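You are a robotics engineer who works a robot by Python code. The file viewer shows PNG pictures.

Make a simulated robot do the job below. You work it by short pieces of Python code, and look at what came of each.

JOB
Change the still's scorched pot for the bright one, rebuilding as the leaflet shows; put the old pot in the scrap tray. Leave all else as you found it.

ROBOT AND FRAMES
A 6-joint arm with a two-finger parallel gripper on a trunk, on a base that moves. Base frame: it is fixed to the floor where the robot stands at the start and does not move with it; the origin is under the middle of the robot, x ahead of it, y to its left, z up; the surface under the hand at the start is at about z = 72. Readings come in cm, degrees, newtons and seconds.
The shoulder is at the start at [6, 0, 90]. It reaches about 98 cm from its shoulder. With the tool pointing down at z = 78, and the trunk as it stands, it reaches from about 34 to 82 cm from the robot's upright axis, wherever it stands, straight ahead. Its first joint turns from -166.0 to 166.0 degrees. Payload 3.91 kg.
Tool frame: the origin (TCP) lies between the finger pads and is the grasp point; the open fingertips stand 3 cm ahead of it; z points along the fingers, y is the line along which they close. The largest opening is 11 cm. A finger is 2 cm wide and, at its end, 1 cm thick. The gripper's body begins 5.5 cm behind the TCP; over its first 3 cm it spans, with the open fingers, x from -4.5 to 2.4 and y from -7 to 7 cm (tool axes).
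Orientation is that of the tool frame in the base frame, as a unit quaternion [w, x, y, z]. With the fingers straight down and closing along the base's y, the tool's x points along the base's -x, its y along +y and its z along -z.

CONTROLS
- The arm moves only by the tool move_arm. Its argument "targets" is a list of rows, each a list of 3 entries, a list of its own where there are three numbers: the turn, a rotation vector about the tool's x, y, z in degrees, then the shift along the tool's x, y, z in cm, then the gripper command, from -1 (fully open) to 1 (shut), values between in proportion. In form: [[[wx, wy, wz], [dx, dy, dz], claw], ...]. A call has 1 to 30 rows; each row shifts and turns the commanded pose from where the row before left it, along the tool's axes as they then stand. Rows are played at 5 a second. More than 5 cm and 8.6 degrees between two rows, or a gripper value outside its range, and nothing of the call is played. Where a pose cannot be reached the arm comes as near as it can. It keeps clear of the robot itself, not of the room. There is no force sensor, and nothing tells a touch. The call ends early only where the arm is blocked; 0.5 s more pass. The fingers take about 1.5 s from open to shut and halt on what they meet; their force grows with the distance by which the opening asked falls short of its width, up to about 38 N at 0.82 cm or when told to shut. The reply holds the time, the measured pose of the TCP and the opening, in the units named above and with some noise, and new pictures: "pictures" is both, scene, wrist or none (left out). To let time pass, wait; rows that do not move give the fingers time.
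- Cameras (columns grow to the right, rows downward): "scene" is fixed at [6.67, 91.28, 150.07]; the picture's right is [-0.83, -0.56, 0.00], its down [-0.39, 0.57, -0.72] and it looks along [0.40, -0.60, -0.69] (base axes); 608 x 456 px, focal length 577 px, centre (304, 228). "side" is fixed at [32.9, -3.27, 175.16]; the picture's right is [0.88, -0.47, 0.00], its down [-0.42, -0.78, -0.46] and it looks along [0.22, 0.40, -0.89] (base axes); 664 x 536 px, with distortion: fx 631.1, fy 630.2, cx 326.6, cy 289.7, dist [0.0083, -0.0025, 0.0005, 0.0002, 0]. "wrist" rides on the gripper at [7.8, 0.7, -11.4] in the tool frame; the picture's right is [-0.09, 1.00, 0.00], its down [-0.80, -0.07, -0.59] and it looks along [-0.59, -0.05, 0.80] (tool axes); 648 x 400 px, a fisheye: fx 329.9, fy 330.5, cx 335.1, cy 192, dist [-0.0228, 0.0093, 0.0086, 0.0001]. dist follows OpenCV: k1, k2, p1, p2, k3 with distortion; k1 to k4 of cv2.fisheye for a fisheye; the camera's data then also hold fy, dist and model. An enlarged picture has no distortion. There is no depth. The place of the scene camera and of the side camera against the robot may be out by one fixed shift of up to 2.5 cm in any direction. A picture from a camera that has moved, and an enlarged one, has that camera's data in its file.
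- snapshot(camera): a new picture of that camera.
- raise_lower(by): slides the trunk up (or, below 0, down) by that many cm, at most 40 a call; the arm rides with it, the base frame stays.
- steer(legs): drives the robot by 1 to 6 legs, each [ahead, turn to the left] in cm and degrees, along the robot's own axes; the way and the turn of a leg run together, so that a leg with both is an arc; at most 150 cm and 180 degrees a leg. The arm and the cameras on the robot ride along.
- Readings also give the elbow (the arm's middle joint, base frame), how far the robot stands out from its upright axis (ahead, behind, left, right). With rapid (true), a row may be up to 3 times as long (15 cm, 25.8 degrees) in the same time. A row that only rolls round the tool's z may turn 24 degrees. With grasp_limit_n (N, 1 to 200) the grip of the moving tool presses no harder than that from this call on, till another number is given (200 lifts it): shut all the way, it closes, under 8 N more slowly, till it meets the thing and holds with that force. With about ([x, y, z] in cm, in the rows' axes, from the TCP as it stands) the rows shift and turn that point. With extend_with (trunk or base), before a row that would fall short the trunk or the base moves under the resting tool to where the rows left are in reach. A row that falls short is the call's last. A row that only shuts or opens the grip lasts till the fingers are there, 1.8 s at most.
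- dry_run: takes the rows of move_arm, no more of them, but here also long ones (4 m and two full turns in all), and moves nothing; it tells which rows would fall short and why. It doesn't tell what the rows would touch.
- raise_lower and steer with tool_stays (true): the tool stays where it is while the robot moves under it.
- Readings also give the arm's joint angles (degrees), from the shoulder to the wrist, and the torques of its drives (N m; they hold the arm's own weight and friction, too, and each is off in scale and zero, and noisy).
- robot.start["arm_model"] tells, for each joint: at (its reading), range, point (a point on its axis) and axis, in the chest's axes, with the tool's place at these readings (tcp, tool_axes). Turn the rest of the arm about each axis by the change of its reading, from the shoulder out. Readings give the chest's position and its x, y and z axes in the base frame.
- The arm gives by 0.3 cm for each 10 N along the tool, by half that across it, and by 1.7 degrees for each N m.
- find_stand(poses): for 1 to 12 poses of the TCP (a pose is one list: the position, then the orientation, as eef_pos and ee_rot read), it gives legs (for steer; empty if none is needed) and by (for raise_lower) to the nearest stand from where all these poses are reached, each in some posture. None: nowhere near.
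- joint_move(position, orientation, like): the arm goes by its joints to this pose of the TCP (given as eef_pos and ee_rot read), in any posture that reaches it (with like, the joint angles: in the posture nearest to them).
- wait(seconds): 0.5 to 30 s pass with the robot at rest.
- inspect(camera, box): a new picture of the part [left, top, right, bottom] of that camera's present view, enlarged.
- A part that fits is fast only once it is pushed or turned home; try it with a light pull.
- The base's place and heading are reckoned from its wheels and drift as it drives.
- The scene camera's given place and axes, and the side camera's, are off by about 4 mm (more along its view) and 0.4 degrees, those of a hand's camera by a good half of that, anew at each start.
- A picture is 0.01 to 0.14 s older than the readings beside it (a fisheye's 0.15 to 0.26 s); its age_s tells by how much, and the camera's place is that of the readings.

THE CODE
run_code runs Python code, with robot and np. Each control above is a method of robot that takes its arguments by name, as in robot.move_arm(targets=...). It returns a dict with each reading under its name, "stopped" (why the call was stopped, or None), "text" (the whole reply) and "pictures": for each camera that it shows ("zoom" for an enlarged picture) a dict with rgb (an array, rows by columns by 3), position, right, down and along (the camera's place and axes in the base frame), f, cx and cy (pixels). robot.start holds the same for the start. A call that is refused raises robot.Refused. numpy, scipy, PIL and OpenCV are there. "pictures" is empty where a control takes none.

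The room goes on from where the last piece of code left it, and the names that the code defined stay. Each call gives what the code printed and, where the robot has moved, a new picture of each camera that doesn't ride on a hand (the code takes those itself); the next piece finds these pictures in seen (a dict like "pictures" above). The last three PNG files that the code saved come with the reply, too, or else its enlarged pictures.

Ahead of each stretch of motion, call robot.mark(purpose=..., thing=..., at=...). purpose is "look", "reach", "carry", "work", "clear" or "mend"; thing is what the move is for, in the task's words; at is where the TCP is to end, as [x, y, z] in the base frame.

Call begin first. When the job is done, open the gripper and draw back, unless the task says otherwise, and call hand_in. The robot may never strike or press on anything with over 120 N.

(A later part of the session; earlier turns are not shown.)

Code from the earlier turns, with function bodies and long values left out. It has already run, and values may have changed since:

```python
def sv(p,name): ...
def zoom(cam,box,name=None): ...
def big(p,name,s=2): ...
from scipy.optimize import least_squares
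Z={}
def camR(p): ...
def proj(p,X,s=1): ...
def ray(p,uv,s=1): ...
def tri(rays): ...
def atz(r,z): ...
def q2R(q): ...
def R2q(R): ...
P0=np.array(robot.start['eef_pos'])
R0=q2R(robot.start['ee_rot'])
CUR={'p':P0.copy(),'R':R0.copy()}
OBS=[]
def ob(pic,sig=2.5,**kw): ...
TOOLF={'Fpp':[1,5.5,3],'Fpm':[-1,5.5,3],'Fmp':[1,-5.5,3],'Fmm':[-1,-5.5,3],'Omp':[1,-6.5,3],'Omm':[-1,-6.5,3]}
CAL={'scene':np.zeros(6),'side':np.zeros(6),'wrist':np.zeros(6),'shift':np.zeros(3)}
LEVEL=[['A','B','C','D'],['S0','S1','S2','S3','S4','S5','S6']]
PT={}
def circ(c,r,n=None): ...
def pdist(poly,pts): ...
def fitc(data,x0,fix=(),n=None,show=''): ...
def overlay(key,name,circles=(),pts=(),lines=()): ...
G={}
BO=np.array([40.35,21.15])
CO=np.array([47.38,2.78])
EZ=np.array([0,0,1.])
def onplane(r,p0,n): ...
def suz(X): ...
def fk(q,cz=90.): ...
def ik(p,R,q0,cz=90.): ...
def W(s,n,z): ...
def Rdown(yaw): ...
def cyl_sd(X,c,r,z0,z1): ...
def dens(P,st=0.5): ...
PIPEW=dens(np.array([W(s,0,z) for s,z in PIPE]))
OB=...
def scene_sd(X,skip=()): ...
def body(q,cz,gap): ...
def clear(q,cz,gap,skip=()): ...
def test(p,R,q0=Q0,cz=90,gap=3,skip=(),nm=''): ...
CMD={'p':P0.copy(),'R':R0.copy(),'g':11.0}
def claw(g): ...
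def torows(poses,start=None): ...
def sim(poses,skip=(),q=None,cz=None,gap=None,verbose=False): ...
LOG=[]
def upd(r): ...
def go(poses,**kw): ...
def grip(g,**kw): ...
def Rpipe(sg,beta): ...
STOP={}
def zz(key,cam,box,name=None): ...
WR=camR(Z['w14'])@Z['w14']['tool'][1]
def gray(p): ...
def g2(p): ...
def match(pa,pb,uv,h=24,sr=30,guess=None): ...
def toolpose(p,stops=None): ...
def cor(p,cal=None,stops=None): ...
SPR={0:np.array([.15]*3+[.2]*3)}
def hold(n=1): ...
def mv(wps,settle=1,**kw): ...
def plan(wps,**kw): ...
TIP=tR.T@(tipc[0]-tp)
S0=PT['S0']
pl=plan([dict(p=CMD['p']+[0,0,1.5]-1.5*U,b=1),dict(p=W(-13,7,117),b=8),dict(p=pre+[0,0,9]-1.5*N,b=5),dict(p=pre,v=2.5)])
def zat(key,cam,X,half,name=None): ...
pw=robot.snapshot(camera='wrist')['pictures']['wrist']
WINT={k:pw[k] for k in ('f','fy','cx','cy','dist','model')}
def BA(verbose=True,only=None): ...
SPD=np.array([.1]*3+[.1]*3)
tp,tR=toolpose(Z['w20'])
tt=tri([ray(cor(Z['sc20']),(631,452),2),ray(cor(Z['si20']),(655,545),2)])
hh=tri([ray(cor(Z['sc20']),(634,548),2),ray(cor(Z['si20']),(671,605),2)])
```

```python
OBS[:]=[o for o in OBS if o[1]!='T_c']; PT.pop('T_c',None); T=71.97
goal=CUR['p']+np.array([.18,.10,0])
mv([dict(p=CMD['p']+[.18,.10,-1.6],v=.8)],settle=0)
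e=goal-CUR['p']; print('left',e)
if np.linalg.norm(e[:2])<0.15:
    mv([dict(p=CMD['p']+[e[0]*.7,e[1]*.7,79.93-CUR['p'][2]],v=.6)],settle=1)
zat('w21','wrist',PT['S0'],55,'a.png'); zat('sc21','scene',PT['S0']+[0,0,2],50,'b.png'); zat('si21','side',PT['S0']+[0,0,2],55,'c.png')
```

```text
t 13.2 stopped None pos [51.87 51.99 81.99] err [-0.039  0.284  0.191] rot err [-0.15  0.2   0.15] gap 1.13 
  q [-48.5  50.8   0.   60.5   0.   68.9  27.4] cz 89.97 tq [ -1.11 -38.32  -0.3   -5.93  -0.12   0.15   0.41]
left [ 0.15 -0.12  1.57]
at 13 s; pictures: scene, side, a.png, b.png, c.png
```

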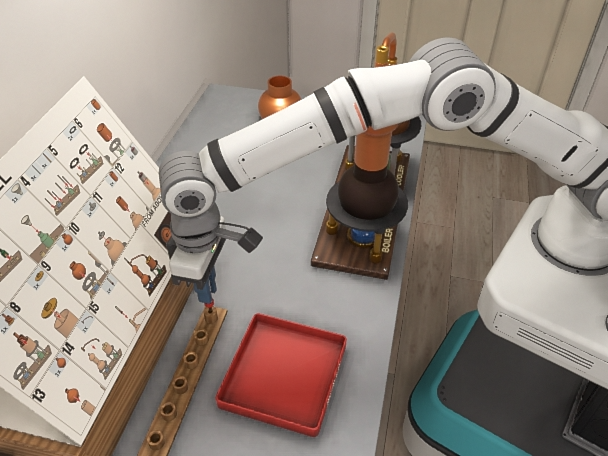

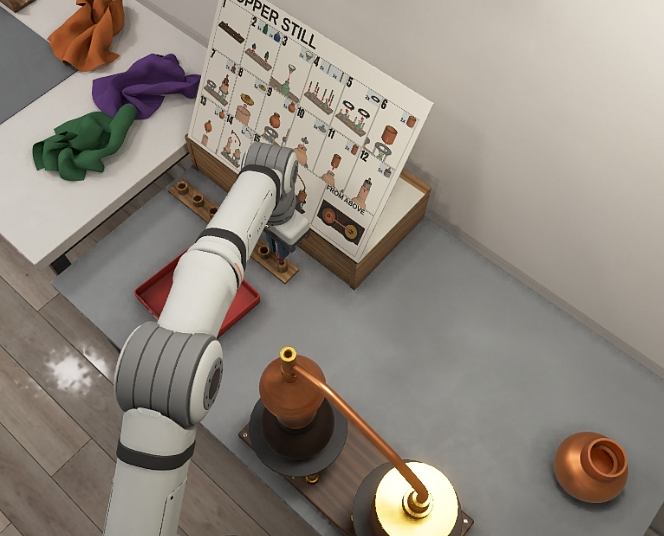

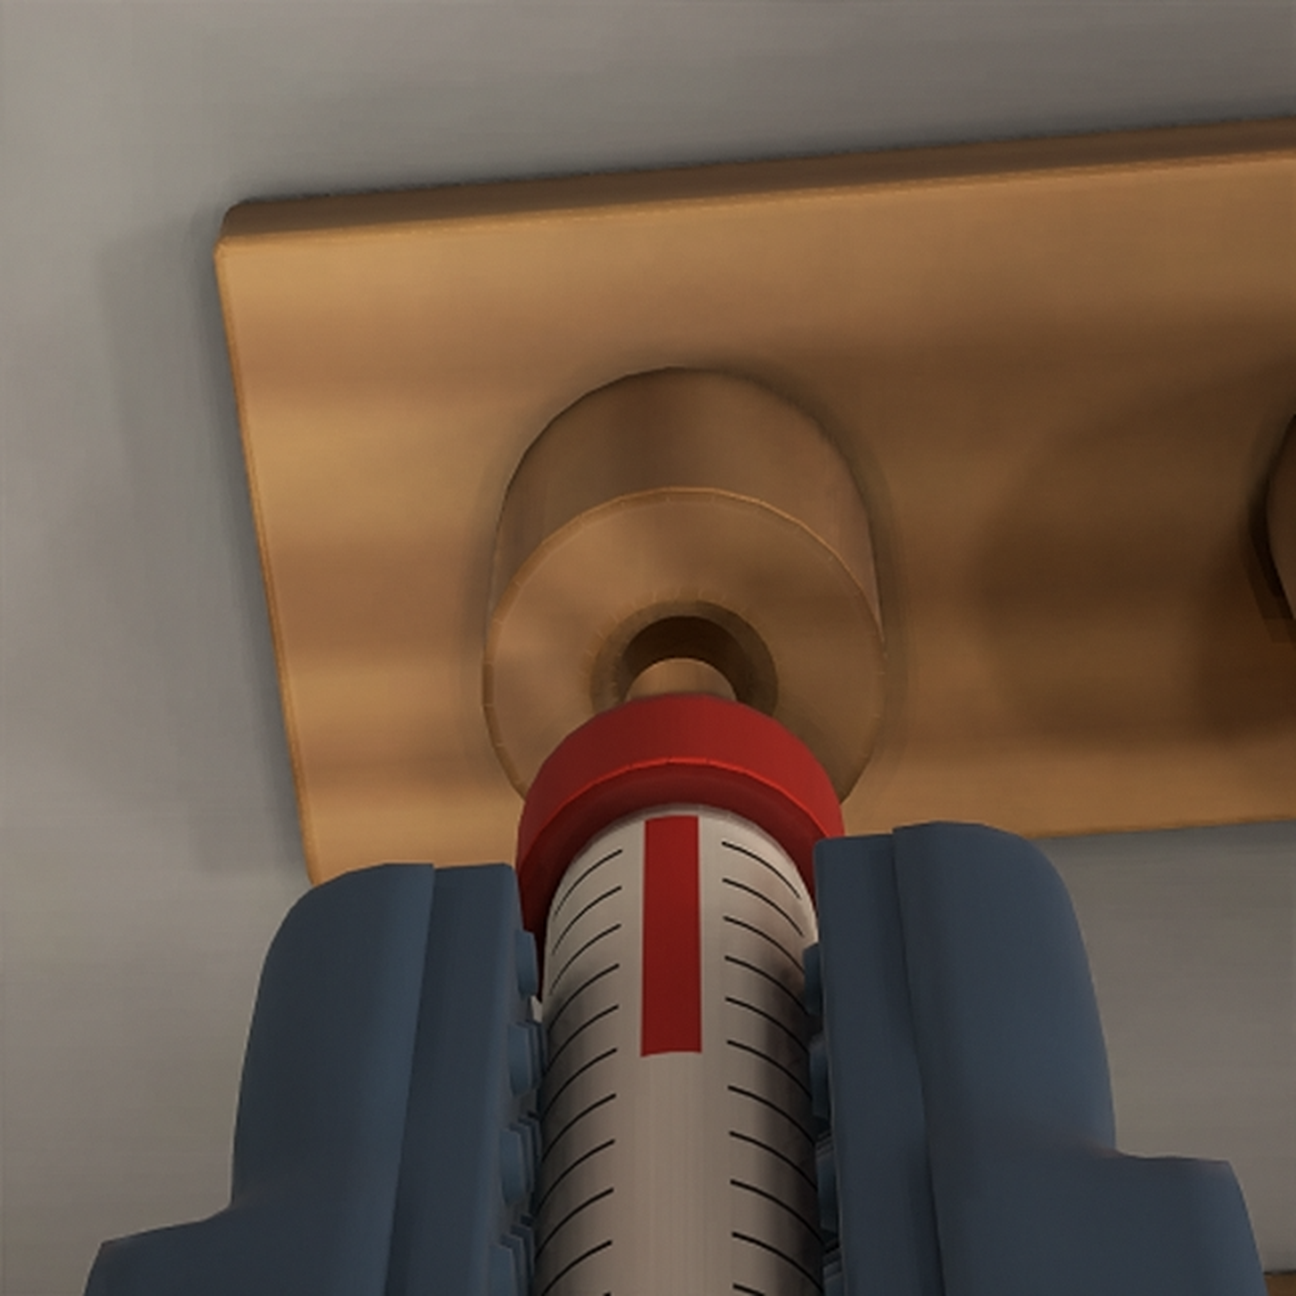

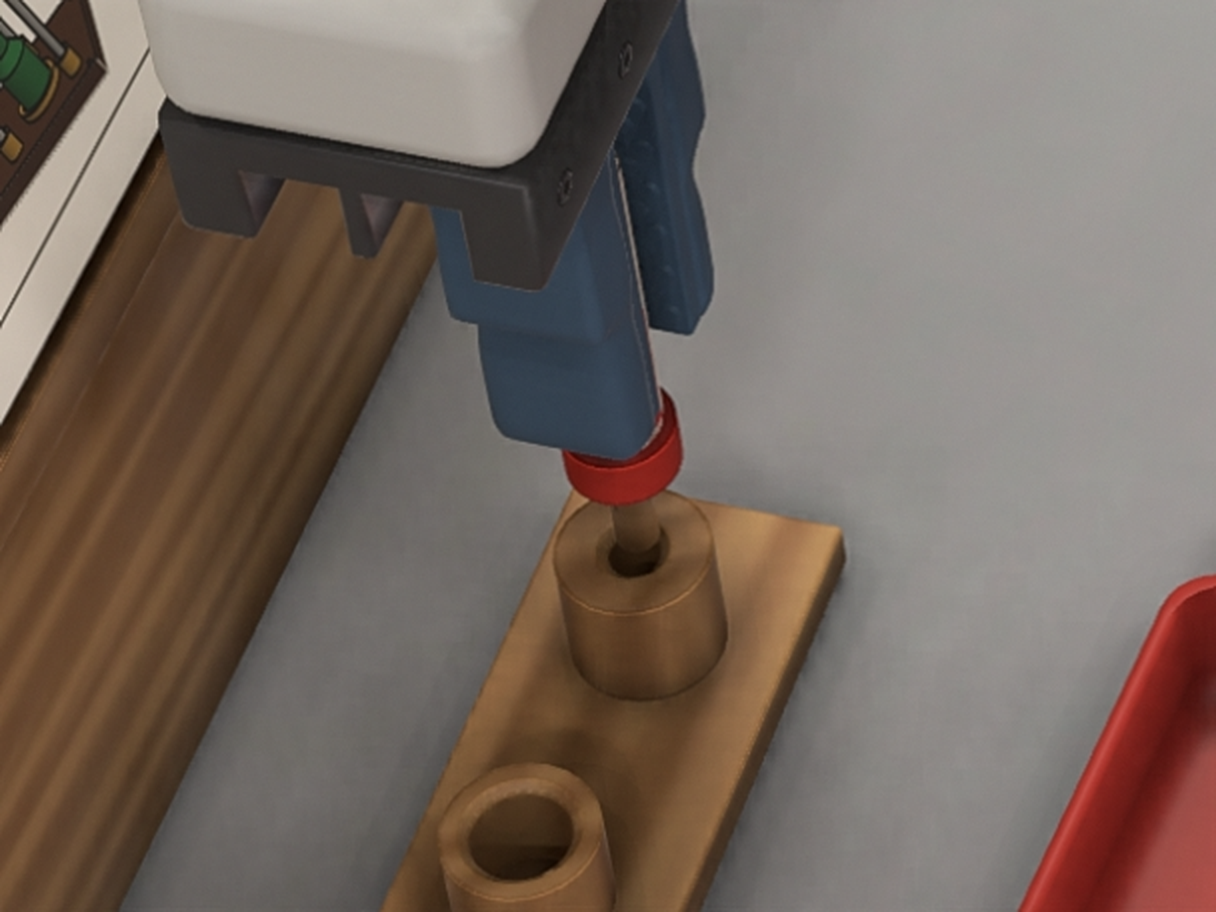

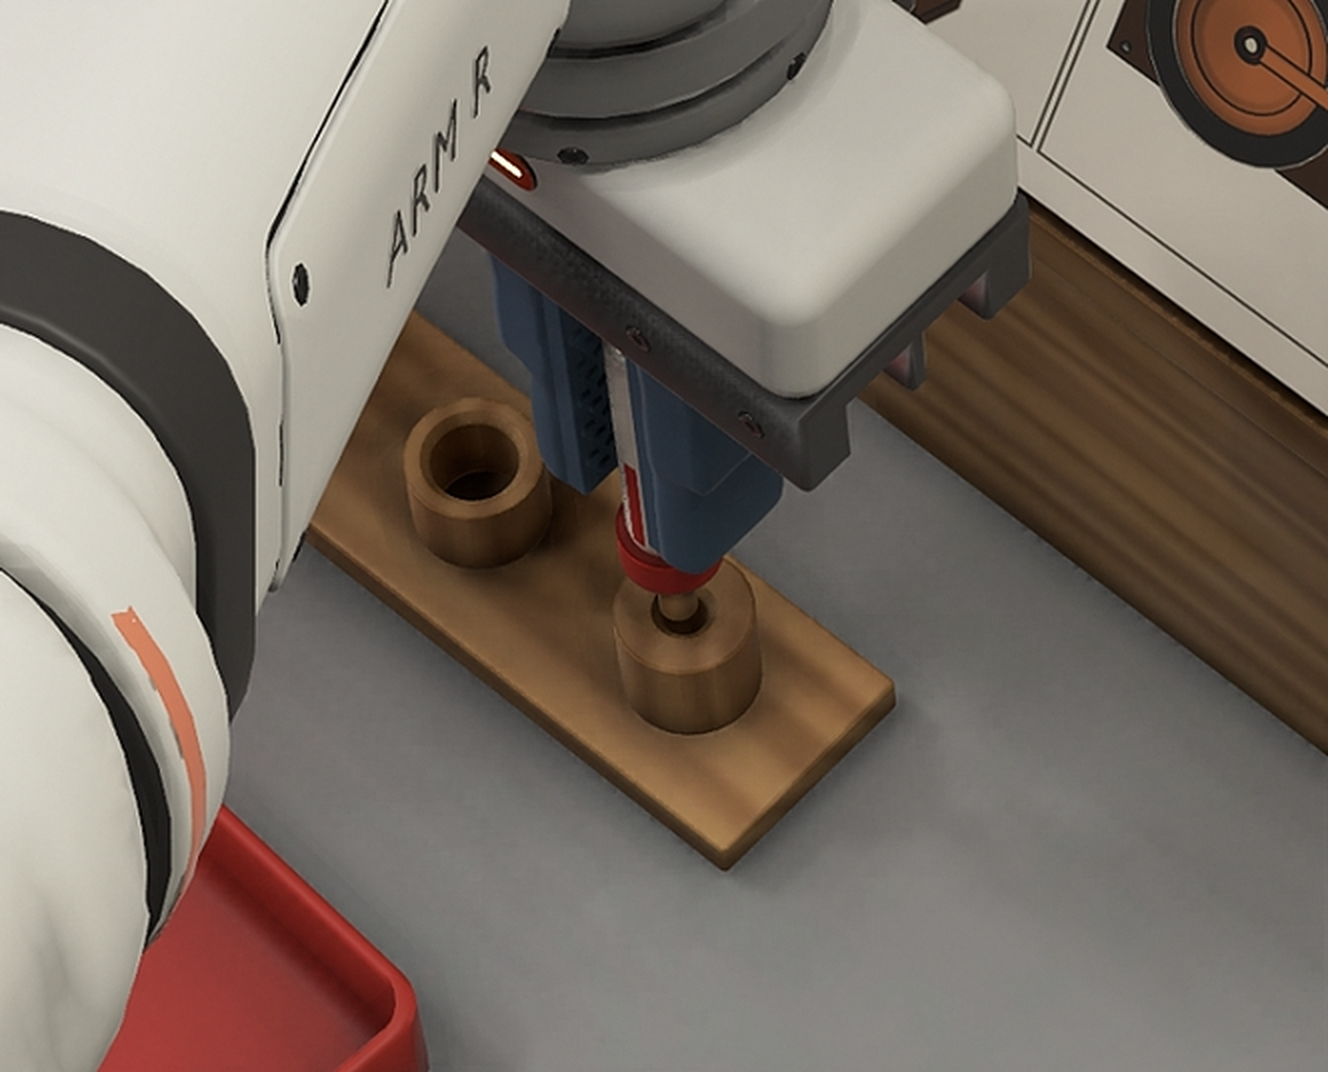

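```python
def rel(pa,ua,va,pb,ub,vb):
    a=tri([ray(cor(Z[pa]),ua,2),ray(cor(Z[pb]),ub,2)]);b=tri([ray(cor(Z[pa]),va,2),ray(cor(Z[pb]),vb,2)]);print(a,b,'diff',b[0]-a[0]);return b[0]-a[0]
d=rel('sc21',(637,531),(633,548),'si21',(680,603),(685,610))
print('tip by reading',CUR['p']+CUR['R']@PT['T_tip'])
if np.linalg.norm(d[:2])<.17:
    mv([dict(p=CMD['p']+[d[0],d[1],d[2]-1.55],v=.6)],settle=1)
    zat('w22','wrist',PT['S0'],55,'a.png'); zat('sc22','scene',PT['S0']+[0,0,2],50,'b.png')
```

```text
(array([51.923, 51.783, 75.06 ]), [0.0008397153276140137, 0.0008397153276121351]) (array([52.007, 51.838, 74.683]), [0.004621004698083694, 0.004621004698107123]) diff [ 0.084  0.055 -0.377]
tip by reading [51.866 51.981 75.188]
t 14.2 stopped None pos [51.83 51.97 79.9 ] err [-0.163  0.209  0.029] rot err [-0.15  0.2   0.15] gap 1.13 
  q [-48.5  52.    0.   61.3   0.   66.8  27.4] cz 89.98 tq [ -1.37 -38.79  -0.29  -5.91  -0.17   0.2    0.4 ]
at 14 s; pictures: scene, side, a.png, b.png
```

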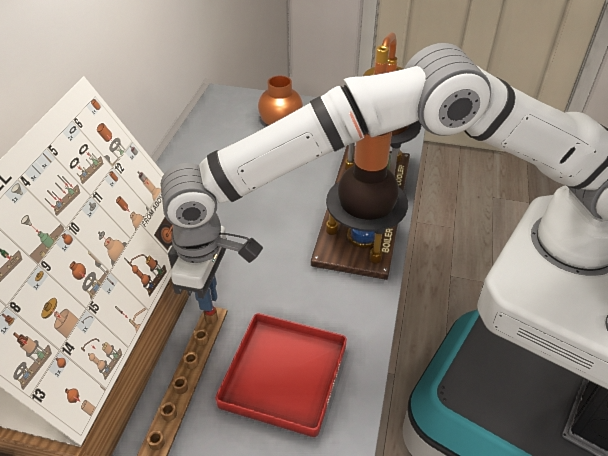

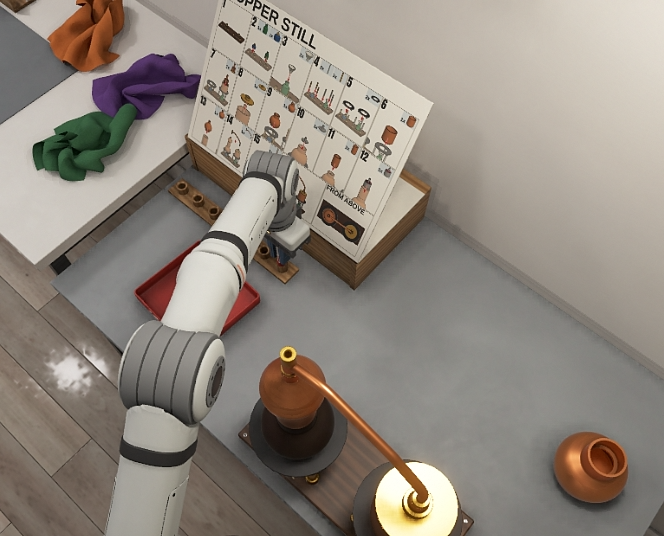

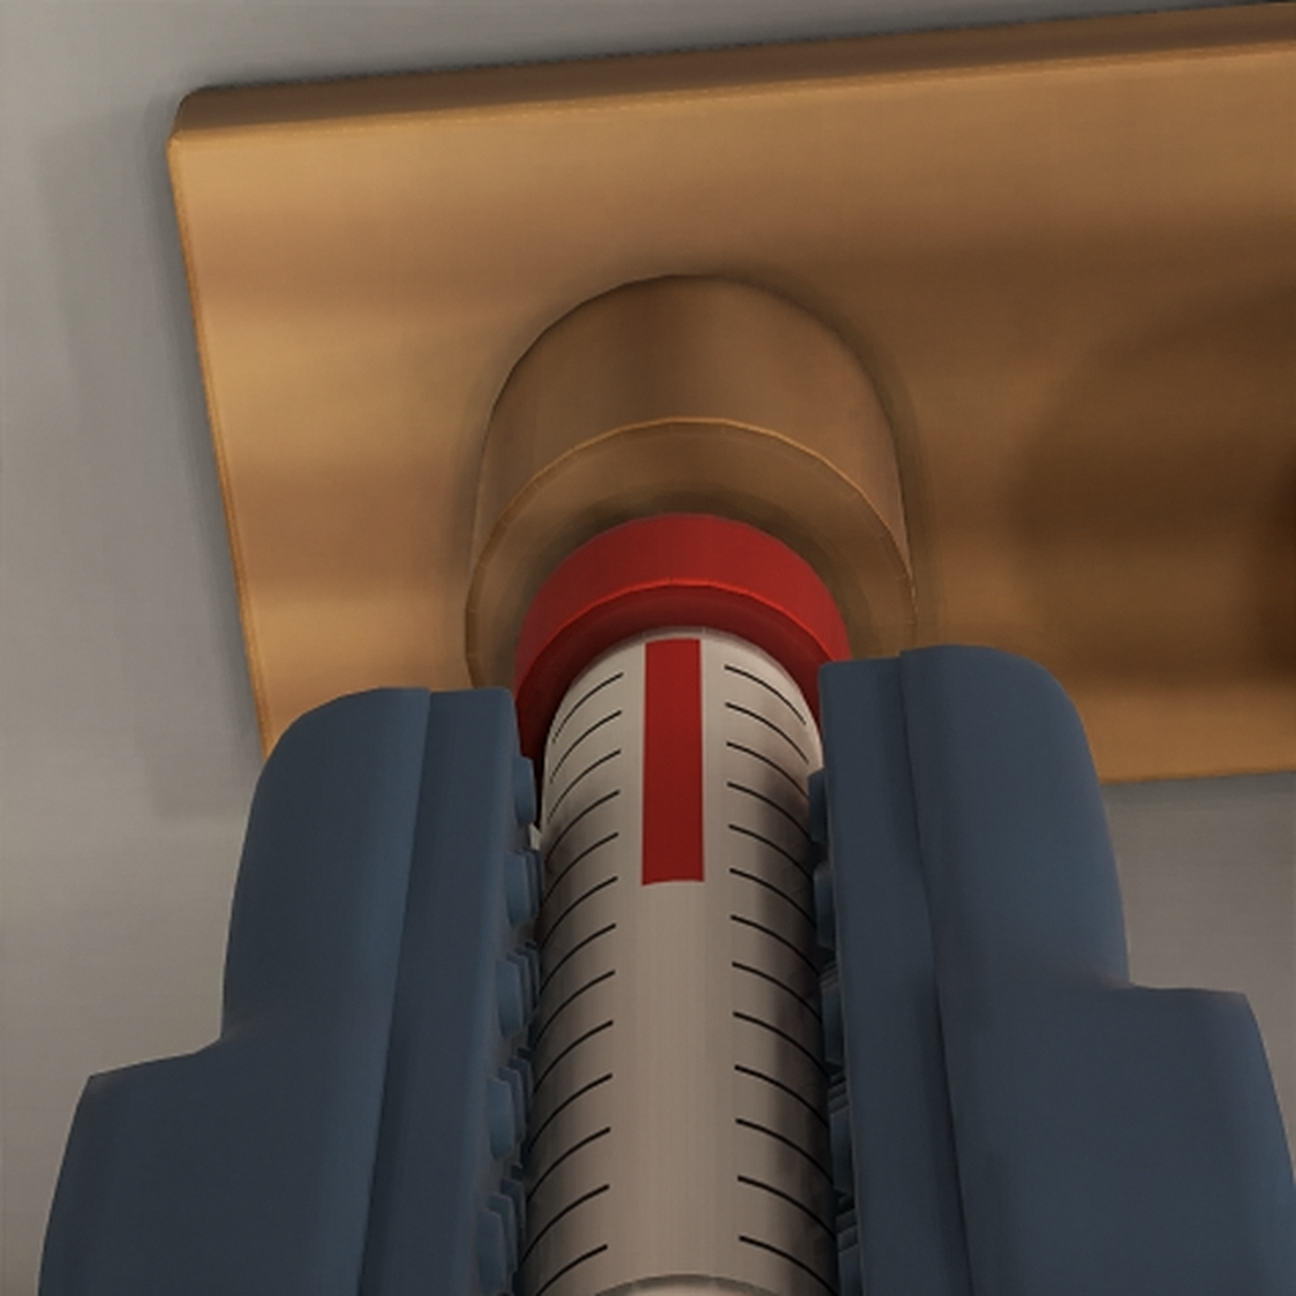

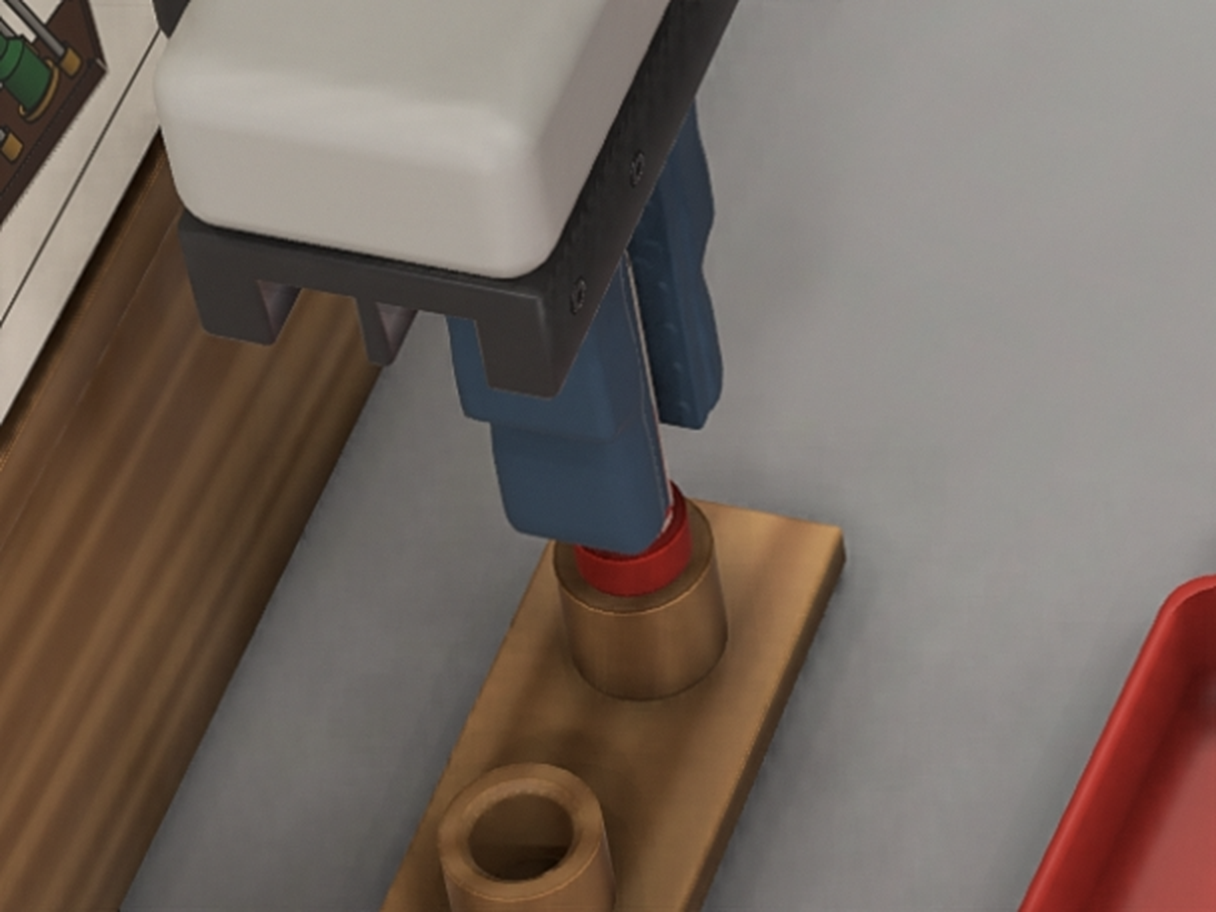

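```python
for k in Z:
    s=Z[k]['stop']
    Z[k]['tool']=(P0.copy(),R0.copy()) if s==0 else (LOG[s-1]['cp'].copy(),LOG[s-1]['cR'].copy())
def zz(key,cam,box,name=None):
    p=dict(zoom(cam,box)); p['cam']=cam; p['tool']=(CMD['p'].copy(),CMD['R'].copy()); p['stop']=len(LOG); p['gap']=CUR['gap']
    Z[key]=p
    if name: big(p,name)
    return p
def zat(key,cam,X,half,name=None):
    base=cor(dict(cam='wrist',tool=(CMD['p'],CMD['R']),stop=None,**WINT)) if cam=='wrist' else cor(Z[cam])
    u,v=proj(base,X)[0]; w,h={'wrist':(648,400),'scene':(608,456),'side':(664,536)}[cam]
    hh=half*(1 if cam=='wrist' else h/w)
    u=np.clip(u,10,w-10);v=np.clip(v,10,h-10)
    return zz(key,cam,[max(0,u-half),max(0,v-hh),min(w,u+half),min(h,v+hh)],name)
STOP.clear(); SPR.clear(); SPD=np.array([.05]*3+[.1]*3)
ob('sc21',T_tip=(637,531),T_d=(565,186),T_c=(626,60)); ob('si21',T_tip=(680,603),T_a=(750,425),T_b=(637,339))
ob('sc22',T_d=(578,297),T_c=(637,169)); ob('w22',4,RK1=(170,145)); ob('g_sc',T_c=(652,198)); ob('sc_top',T_c=(79,636))
PT['T_c']=np.array([2.4,2.5,-6.4])
BA()
zz('wbody','wrist',[120,200,300,330],'a.png'); zz('wbody2','wrist',[400,190,580,320],'b.png')
```

```text
cost 33.63219317294051 {'scene': array([-0.2  ,  0.276,  0.439,  0.178,  0.025,  0.308]), 'side': array([ 0.047,  0.224, -0.415,  0.301, -0.214,  0.068]), 'wrist': array([-0.351, -0.093,  0.518, -0.08 ,  0.119,  0.215]), 'shift': array([-0.914,  0.633,  1.238])}
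 stop 0 [-0.049  0.018 -0.056  0.075 -0.069 -0.101]
 stop 2 [ 0.027 -0.078 -0.001 -0.119 -0.116  0.062]
 stop 3 [ 0.072  0.043  0.059 -0.003  0.005  0.   ]
 stop 4 [-0.016  0.001 -0.008 -0.008  0.062  0.024]
 stop 5 [-0.056  0.014 -0.043  0.044  0.059  0.018]
 stop 6 [ 0.034  0.04   0.1    0.003  0.093 -0.013]
 stop 7 [-0.019 -0.009  0.001  0.01   0.047 -0.026]
 stop 8 [ 0.009 -0.031 -0.052 -0.099 -0.103  0.028]
A [32.627 26.158 73.769] [0.066 0.066 0.106]
B [44.458 30.663 73.768] [0.06  0.051 0.106]
BH [ 40.207  21.101 112.284] [0.047 0.047 0.066]
BX [61.762 41.617 71.851] [0.069 0.051 0.107]
C [45.149 -6.566 73.768] [0.167 0.257 0.107]
D [56.941 -1.754 73.766] [0.115 0.109 0.107]
LF [61.84  42.438 82.934] [0.063 0.046 0.083]
LS [62.683 43.528 84.987] [0.062 0.046 0.078]
RK1 [51.007 48.768 72.546] [0.047 0.037 0.089]
RK2 [54.652 50.164 72.558] [0.055 0.041 0.09 ]
S0 [51.926 51.748 74.644] [0.048 0.039 0.083]
S0b [51.934 51.726 74.52 ] [0.076 0.068 0.124]
S1 [50.338 55.924 74.109] [0.07  0.066 0.083]
S2 [48.714 60.154 74.106] [0.069 0.066 0.083]
S3 [47.116 64.318 74.105] [0.063 0.063 0.082]
S4 [45.514 68.532 74.105] [0.065 0.065 0.082]
S5 [43.941 72.75  74.109] [0.068 0.068 0.083]
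S6 [42.338 76.919 74.108] [0.078 0.092 0.084]
TH [ 40.182  21.193 118.415] [0.047 0.037 0.071]
T_a [ 2.341 -4.519 -6.421] [0.039 0.038 0.063]
T_b [ 2.346 -2.451 -6.422] [0.037 0.035 0.052]
T_c [ 2.453  2.758 -6.533] [0.07  0.113 0.109]
T_d [ 2.423  4.789 -6.493] [0.069 0.106 0.109]
T_tip [ 0.008 -0.001  6.776] [0.031 0.023 0.061]
at 14 s; pictures: a.png, b.png
```

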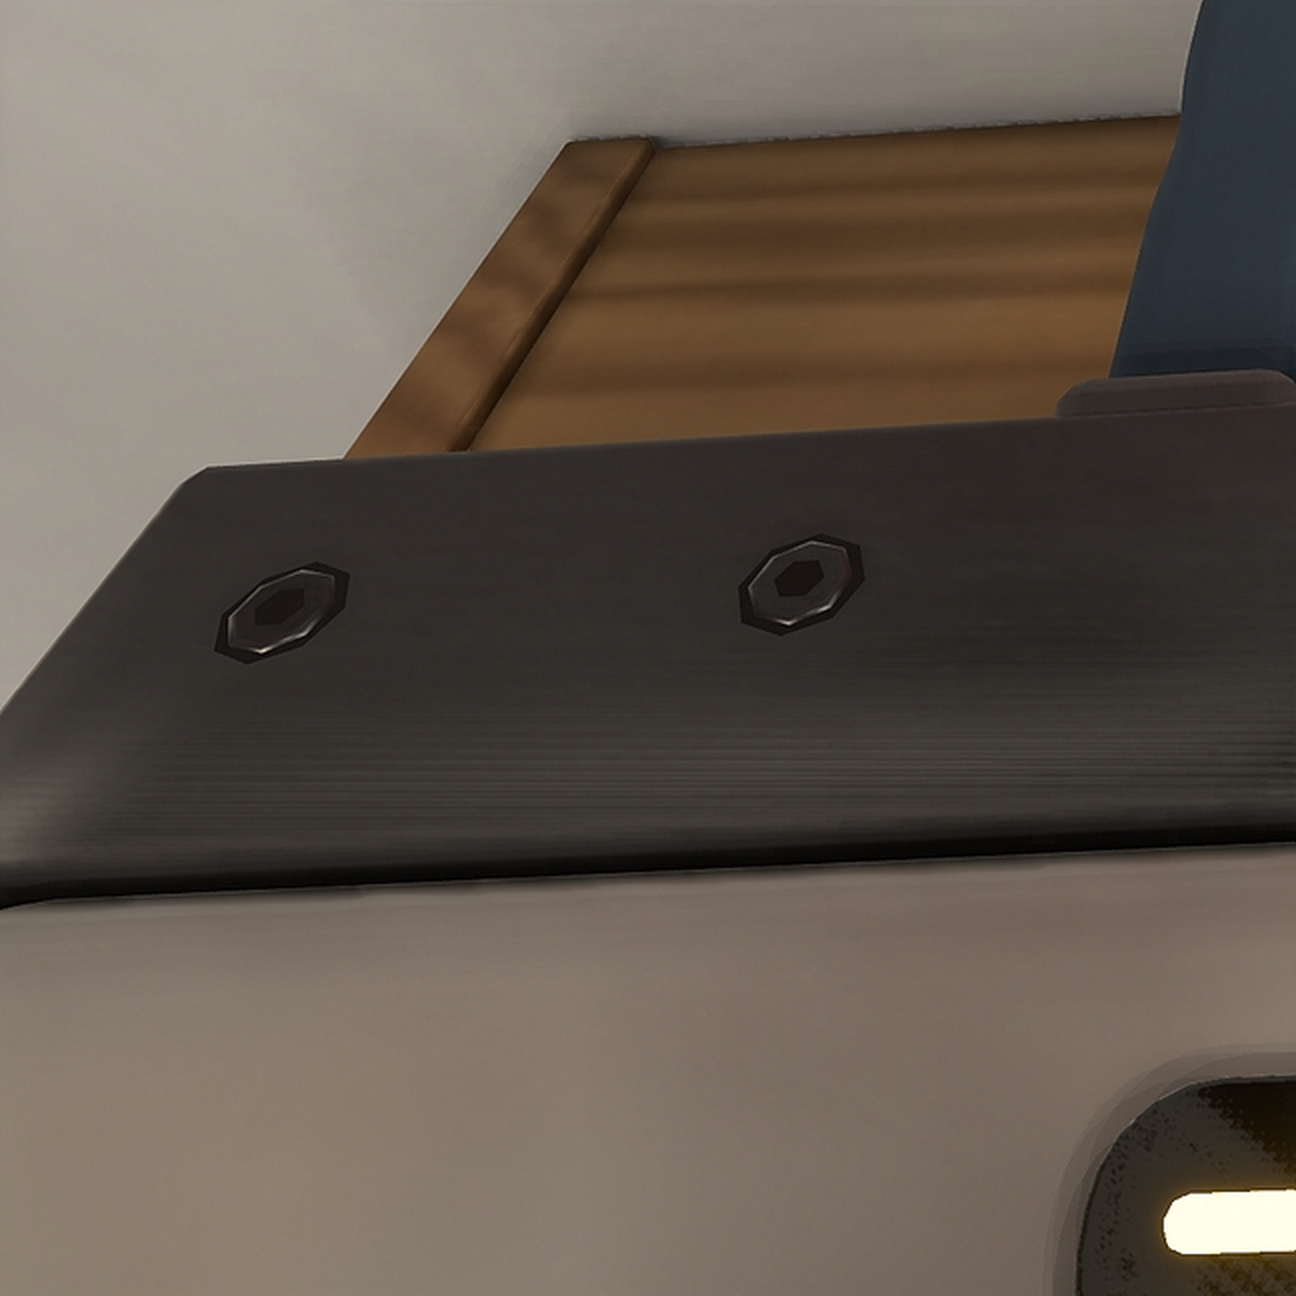

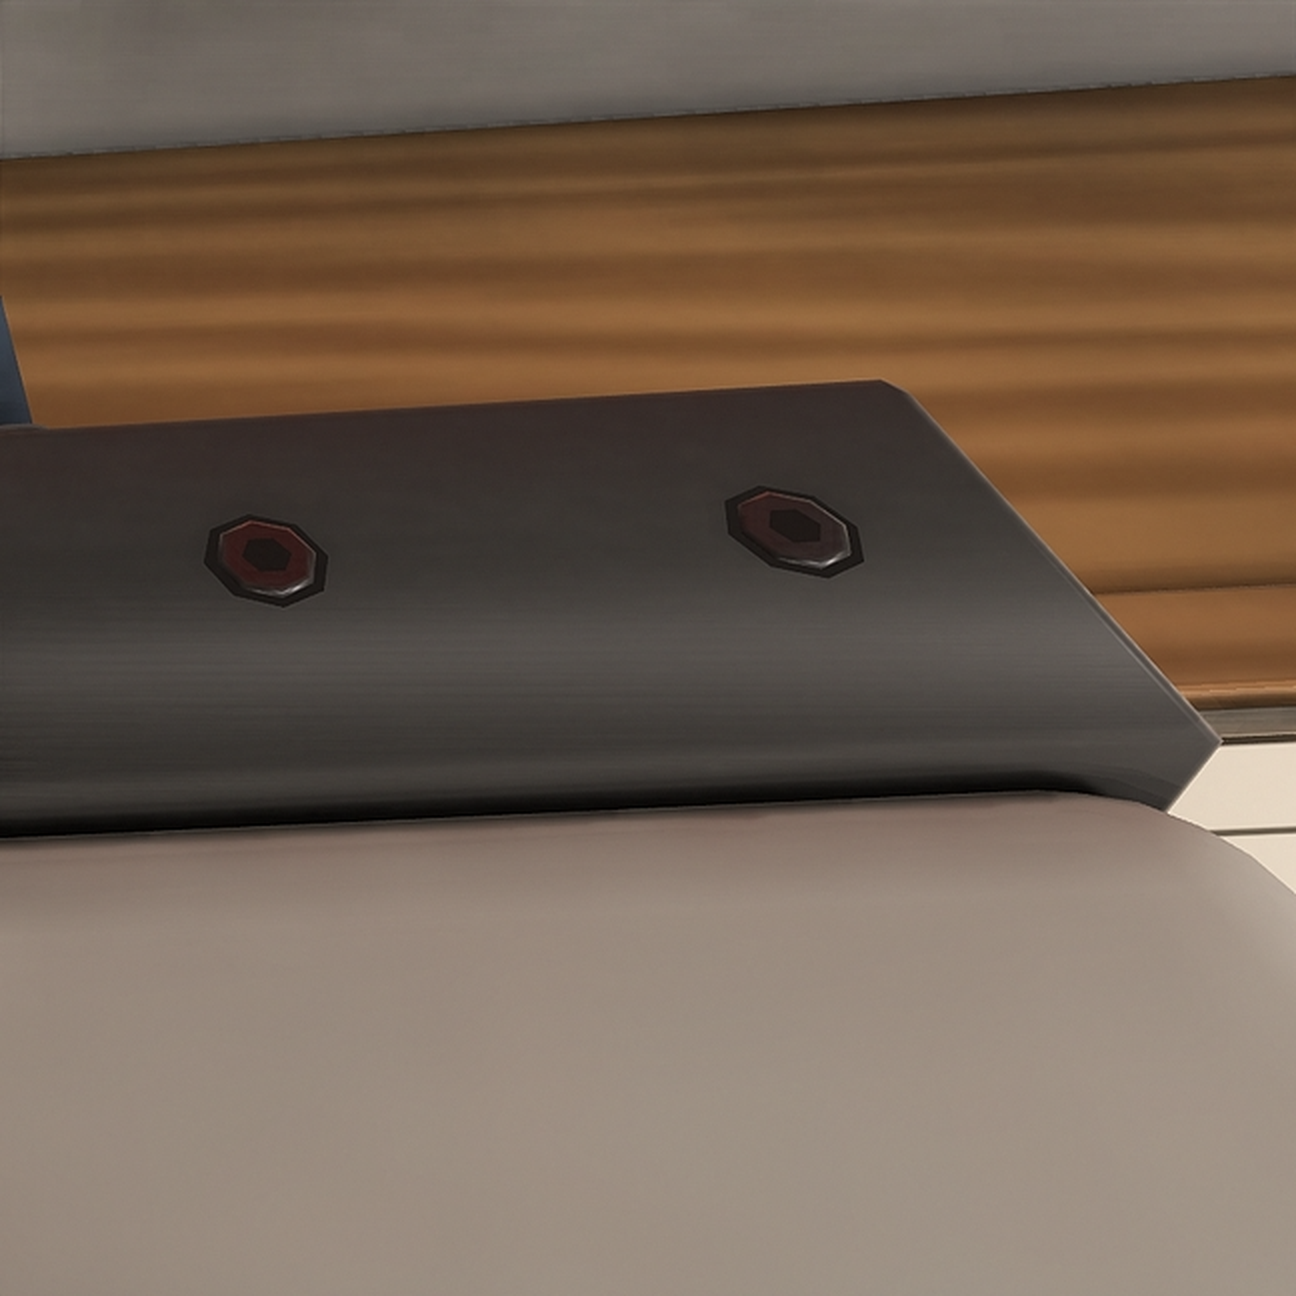

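```python
ob('wbody',4,T_a=(279,607),T_b=(798,577),BX=(569,142)); ob('wbody2',4,T_c=(266,554),T_d=(795,526))
BA(only=['BH','BX','RK1','RK2','T_a','T_b','T_c','T_d','A','B','S0'])
CD={}
CD['brass_top']={'sc_j':[(510,215),(530,241),(585,256),(635,244),(655,222)],'si_j':[(483,425),(510,492),(580,520),(650,492),(680,425)],'w17':[(514,627),(545,555),(615,526),(690,556),(719,627),(690,697),(548,700)]}
CD['neck_top']={'sc_j':[(459,582),(490,613),(545,623),(600,614),(632,588)],'si_j':[(496,635),(530,690),(605,716),(660,703)],'w17':[(511,450),(545,377),(608,349),(680,368),(719,445)]}
CD['col_bot']={'sc_base':[(525,233),(560,262),(612,274),(670,268),(702,246)],'w2':[(210,2),(330,92),(410,200),(453,325),(455,420),(420,535)],'si_still':[(297,505),(330,548),(385,565),(440,552),(477,510)]}
CD['ring']={'sc_base':[(374,425),(392,376),(430,340),(790,383),(812,440),(795,500),(715,565),(610,585),(490,558),(405,495)],'w2':[(917,148),(936,285),(931,410),(903,520),(855,617),(715,747),(540,789),(350,745)],'si_still':[(162,560),(180,470),(628,540),(606,648),(520,755),(390,790),(260,755),(185,665)]}
CD['lid']={'sc_j':[(343,560),(362,515),(420,466),(850,470),(945,527),(980,600),(955,665),(850,735),(720,750),(400,665)],'si_c':[(645,192),(860,250),(1030,390),(1136,597),(1150,712),(1113,936),(178,770),(170,660),(215,450),(350,285),(300,1030)]}
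CD['c_neck_top']={'sc_j':[(753,390),(735,411),(690,421),(640,410)],'si_c':[(592,640),(620,708),(700,752),(760,738),(800,705)]}
for k in CD: G[k]=fitc(CD[k],G[k],show=k)
overlay('w12','a.png',circles=[G['lid'],G['c_neck_top']],lines=[PIPEW])
```

```text
cost 41.514111164013805 {'scene': array([-0.02 ,  0.078,  0.33 ,  0.486,  0.066,  0.284]), 'side': array([ 0.044,  0.416, -0.778,  0.329, -0.224,  0.032]), 'wrist': array([-0.35 , -0.069,  0.516, -0.068,  0.186,  0.27 ]), 'shift': array([-0.905,  0.443,  1.656])}
 stop 0 [-0.039  0.021 -0.048  0.116 -0.024 -0.144]
 stop 2 [ 0.024 -0.081  0.006 -0.066 -0.094  0.041]
 stop 3 [ 0.071  0.036  0.057 -0.002  0.005  0.   ]
 stop 4 [-0.022  0.003 -0.01  -0.006  0.086  0.036]
 stop 5 [-0.052  0.025 -0.043  0.059  0.09   0.027]
 stop 6 [ 0.037  0.035  0.097 -0.007  0.08   0.003]
 stop 7 [-0.019 -0.012 -0.013 -0.01   0.021 -0.004]
 stop 8 [ 0.001 -0.028 -0.045 -0.179 -0.204  0.047]
A [32.625 26.155 73.713] [0.066 0.065 0.101]
B [44.467 30.653 73.712] [0.058 0.05  0.101]
BH [ 40.217  21.112 112.274] [0.046 0.047 0.063]
BX [61.806 41.623 71.699] [0.063 0.047 0.086]
RK1 [51.032 48.755 72.503] [0.045 0.036 0.083]
RK2 [54.682 50.153 72.512] [0.053 0.041 0.084]
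S0 [51.946 51.737 74.619] [0.047 0.039 0.078]
T_a [ 2.338 -4.538 -6.414] [0.031 0.03  0.039]
T_b [ 2.347 -2.473 -6.416] [0.034 0.026 0.041]
T_c [ 2.341  2.529 -6.395] [0.037 0.026 0.042]
T_d [ 2.33   4.59  -6.388] [0.035 0.03  0.04 ]
res wbody BX [-3.52   6.449]
brass_top [ 40.208  21.144 112.317   0.896] rms px 2.7
neck_top [ 40.213  21.141 107.464   1.091] rms px 2.5
col_bot [40.197 21.062 91.79   2.852] rms px 2.6
ring [40.136 21.115 82.847  7.335] rms px 2.5
lid [47.318  2.49  96.248  4.983] rms px 1.8
c_neck_top [47.325  2.52  99.652  1.098] rms px 1.0
at 14 s; pictures: a.png
```

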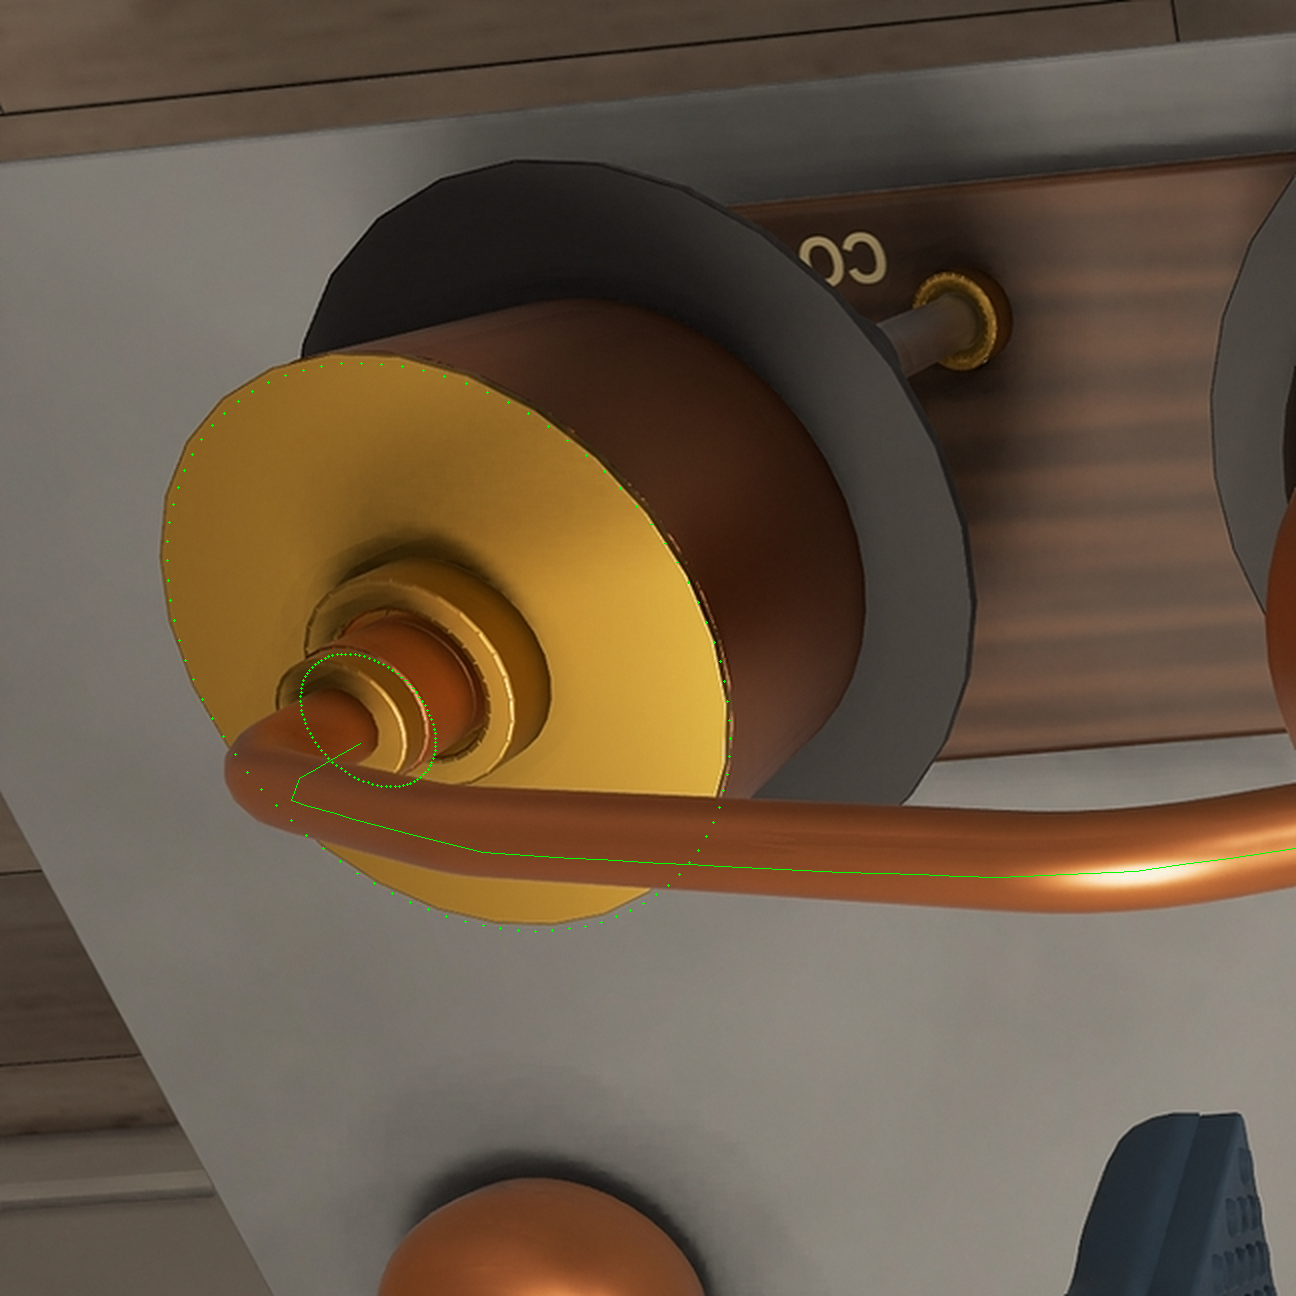

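```python
BO[:]=[40.20,21.12];CO[:]=[47.32,2.47];B3=np.r_[BO,0]
U=np.r_[(CO-BO)/np.linalg.norm(CO-BO),0];N=np.array([-U[1],U[0],0]);print(U,N)
for k,pp in [('si_still',[(580,432),(640,492),(700,552),(780,632),(850,702)]),('si_c',[(250,0),(340,90),(420,180),(560,345),(660,462),(715,530),(735,580)]),('si_j',[(680,595),(800,686),(900,757),(980,822),(1060,890),(1150,978),(1237,1068)]),
             ('w12',[(1290,837),(1200,852),(1100,861),(1000,860),(900,855),(800,849),(700,844),(600,838),(500,833),(400,817),(300,795),(255,772)])]:
    for uv in pp: print(k,uv,suz(onplane(ray(cor(Z[k]),uv,2),B3,N)))
# tube radius
for u,v0,v1 in [(800,800,897),(900,804,905)]:
    c=cor(Z['w12']);a=ray(c,(u,v0),2);b=ray(c,(u,v1),2);X=onplane(ray(c,(u,(v0+v1)/2),2),B3,N)
    print('r',np.linalg.norm(np.cross(X-a[0],a[1])),np.linalg.norm(np.cross(X-b[0],b[1])))
```

```text
[ 0.357 -0.934  0.   ] [0.934 0.357 0.   ]
si_still (580, 432) [  6.976  -0.    110.31 ]
si_still (640, 492) [  8.78   -0.    109.618]
si_still (700, 552) [ 10.589  -0.    108.925]
si_still (780, 632) [ 13.007   0.    107.997]
si_still (850, 702) [ 15.129  -0.    107.183]
si_c (250, 0) [ 13.407  -0.    107.819]
si_c (340, 90) [ 14.494   0.    107.403]
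si_c (420, 180) [ 15.5    -0.    106.728]
si_c (560, 345) [ 17.319  -0.    105.298]
si_c (660, 462) [ 18.638  -0.    104.285]
si_c (715, 530) [ 19.392   0.    103.603]
si_c (735, 580) [ 19.814  -0.    102.521]
si_j (680, 595) [  1.023  -0.    109.83 ]
si_j (800, 686) [  2.531   0.    110.128]
si_j (900, 757) [  3.766  -0.    110.512]
si_j (980, 822) [  4.736  -0.    110.578]
si_j (1060, 890) [  5.696  -0.    110.556]
si_j (1150, 978) [  6.775   0.    110.199]
si_j (1237, 1068) [  7.823  -0.    109.711]
w12 (1290, 837) [  2.886   0.    110.142]
w12 (1200, 852) [  3.963   0.    110.434]
w12 (1100, 861) [  5.194  -0.    110.463]
w12 (1000, 860) [  6.515  -0.    110.105]
w12 (900, 855) [  7.922   0.    109.574]
w12 (800, 849) [  9.404   0.    108.976]
w12 (700, 844) [ 10.941  -0.    108.395]
w12 (600, 838) [ 12.568   0.    107.74 ]
w12 (500, 833) [ 14.255  -0.    107.1  ]
w12 (400, 817) [ 16.302   0.    105.861]
w12 (300, 795) [ 18.715   0.    104.167]
w12 (255, 772) [ 20.347  -0.    102.522]
r 0.5962533923635635 0.6043574376101486
r 0.6060016732458606 0.61476764871092
at 14 s; pictures: none, as the robot has not moved
```

```python
PIPE=np.array([(0,109.55),(2.5,110.1),(4.0,110.45),(5.2,110.5),(6.5,110.2),(7.9,109.68),(10.9,108.52),(14.3,107.2),(16.3,105.9),(18.7,104.2),(19.7,103.2),(19.96,102.3),(19.96,100.3)])
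PIPEW=dens(np.array([W(s,0,z) for s,z in PIPE]))
sl=np.radians(-21.3); TD=np.cos(sl)*U+np.sin(sl)*EZ
T=71.85
OB['thermo']=[(PT['S0'],1.2,72,81)]
PG=W(9.8,0,108.95)
def pipe_tcp(Rp,beta,P=PG):
    # tube centre 0.55 behind the foremost finger corner
    b=np.radians(abs(beta)); return P-Rp[:,2]*((3*np.cos(b)+np.sin(b)-0.55)/np.cos(b))
for be in (-8,-12):
    Rp=Rpipe(1,be); pg=pipe_tcp(Rp,be)
    for cz in (84,82,80,78):
        for nm,p in [('grasp',pg),('pre',pg-3*Rp[:,2]),('lift',pg+[0,0,3])]:
            test(p,Rp,q0=[-28,-30,0,140,-140,30,80],cz=cz,gap=4,skip=['pipe'],nm='%d %s'%(be,nm))
```

```text
-8 grasp cz 84 q [ -23.  -34.    0.  144. -149.   20.   82.] err 0.00  [(3.8, 'head', 'body'), (7.2, 'column', 'body'), (10.9, 'cooler', 'finger')]
-8 pre cz 84 q [ -26.  -40.    0.  146. -137.   18.   70.] err 0.00  [(4.8, 'head', 'finger'), (8.9, 'column', 'finger'), (11.4, 'cooler', 'finger')]
-8 lift cz 84 q [ -23.  -35.    0.  140. -139.   15.   72.] err 0.00  [(5.2, 'head', 'body'), (9.4, 'column', 'body'), (13.0, 'cooler', 'finger')]
-8 grasp cz 82 q [ -23.  -35.    0.  141. -143.   17.   76.] err 0.00  [(3.8, 'head', 'body'), (7.2, 'column', 'body'), (10.9, 'cooler', 'finger')]
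-8 pre cz 82 q [ -26.  -41.    0.  144. -129.   16.   61.] err 0.00  [(4.8, 'head', 'finger'), (8.9, 'column', 'finger'), (11.4, 'cooler', 'finger')]
-8 lift cz 82 q [ -23.  -36.    0.  137. -130.   13.   62.] err 0.00  [(5.2, 'head', 'body'), (9.4, 'column', 'body'), (13.0, 'cooler', 'finger')]
-8 grasp cz 80 q [ -23.  -36.    0.  139. -135.   14.   67.] err 0.00  [(3.8, 'head', 'body'), (7.2, 'column', 'body'), (10.9, 'cooler', 'finger')]
-8 pre cz 80 q [ -26.  -41.    0.  141. -118.   14.   51.] err 0.00  [(4.8, 'head', 'finger'), (8.9, 'column', 'finger'), (11.4, 'cooler', 'finger')]
-8 lift cz 80 q [ -23.  -36.    0.  134. -117.   11.   49.] err 0.00  [(5.2, 'head', 'body'), (9.4, 'column', 'body'), (13.0, 'cooler', 'finger')]
-8 grasp cz 78 q [ -23.  -36.    0.  136. -124.   12.   56.] err 0.00  [(3.8, 'head', 'body'), (7.2, 'column', 'body'), (10.9, 'cooler', 'finger')]
-8 pre cz 78 q [ -26.  -41.    0.  138. -106.   13.   38.] err 0.00  [(4.8, 'head', 'finger'), (8.9, 'column', 'finger'), (11.4, 'cooler', 'finger')]
-8 lift cz 78 q [ -23.  -36.    0.  131. -101.   10.   33.] err 0.00  [(5.2, 'head', 'body'), (9.4, 'column', 'body'), (13.0, 'cooler', 'finger')]
-12 grasp cz 84 q [ -28.  -34.    0.  143. -127.   24.   62.] err 0.00  [(3.4, 'head', 'body'), (7.0, 'column', 'body'), (10.9, 'cooler', 'finger')]
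-12 pre cz 84 q [ -32.  -39.    0.  145. -115.   25.   50.] err 0.00  [(4.7, 'head', 'finger'), (8.8, 'column', 'finger'), (11.6, 'cooler', 'finger')]
-12 lift cz 84 q [ -28.  -35.    0.  139. -116.   21.   50.] err 0.00  [(5.0, 'head', 'body'), (9.3, 'column', 'body'), (13.0, 'cooler', 'finger')]
-12 grasp cz 82 q [ -28.  -35.    0.  140. -120.   22.   54.] err 0.00  [(3.4, 'head', 'body'), (7.0, 'column', 'body'), (10.9, 'cooler', 'finger')]
-12 pre cz 82 q [ -32.  -40.    0.  142. -108.   24.   42.] err 0.00  [(4.7, 'head', 'finger'), (8.8, 'column', 'finger'), (11.6, 'cooler', 'finger')]
-12 lift cz 82 q [ -28.  -35.    0.  136. -107.   20.   41.] err 0.00  [(5.0, 'head', 'body'), (9.3, 'column', 'body'), (13.0, 'cooler', 'finger')]
-12 grasp cz 80 q [ -28.  -35.    0.  137. -112.   20.   45.] err 0.00  [(3.4, 'head', 'body'), (7.0, 'column', 'body'), (10.9, 'cooler', 'finger')]
-12 pre cz 80 q [ -32.  -40.    0.  139. -100.   23.   34.] err 0.00  [(4.7, 'head', 'finger'), (8.8, 'column', 'finger'), (11.6, 'cooler', 'finger')]
-12 lift cz 80 q [-28. -36.   0. 133. -99.  19.  31.] err 0.00  [(5.0, 'head', 'body'), (9.3, 'column', 'body'), (13.0, 'cooler', 'finger')]
-12 grasp cz 78 q [ -28.  -35.    0.  135. -103.   19.   36.] err 0.00  [(3.4, 'head', 'body'), (7.0, 'column', 'body'), (10.9, 'cooler', 'finger')]
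-12 pre cz 78 q [-32. -40.   0. 136. -93.  23.  26.] err 0.00  [(4.7, 'head', 'finger'), (8.8, 'column', 'finger'), (11.6, 'cooler', 'finger')]
-12 lift cz 78 q [-28. -36.   0. 130. -89.  19.  22.] err 0.00  [(5.0, 'head', 'body'), (9.3, 'column', 'body'), (13.0, 'cooler', 'finger')]
at 14 s; pictures: none, as the robot has not moved
```

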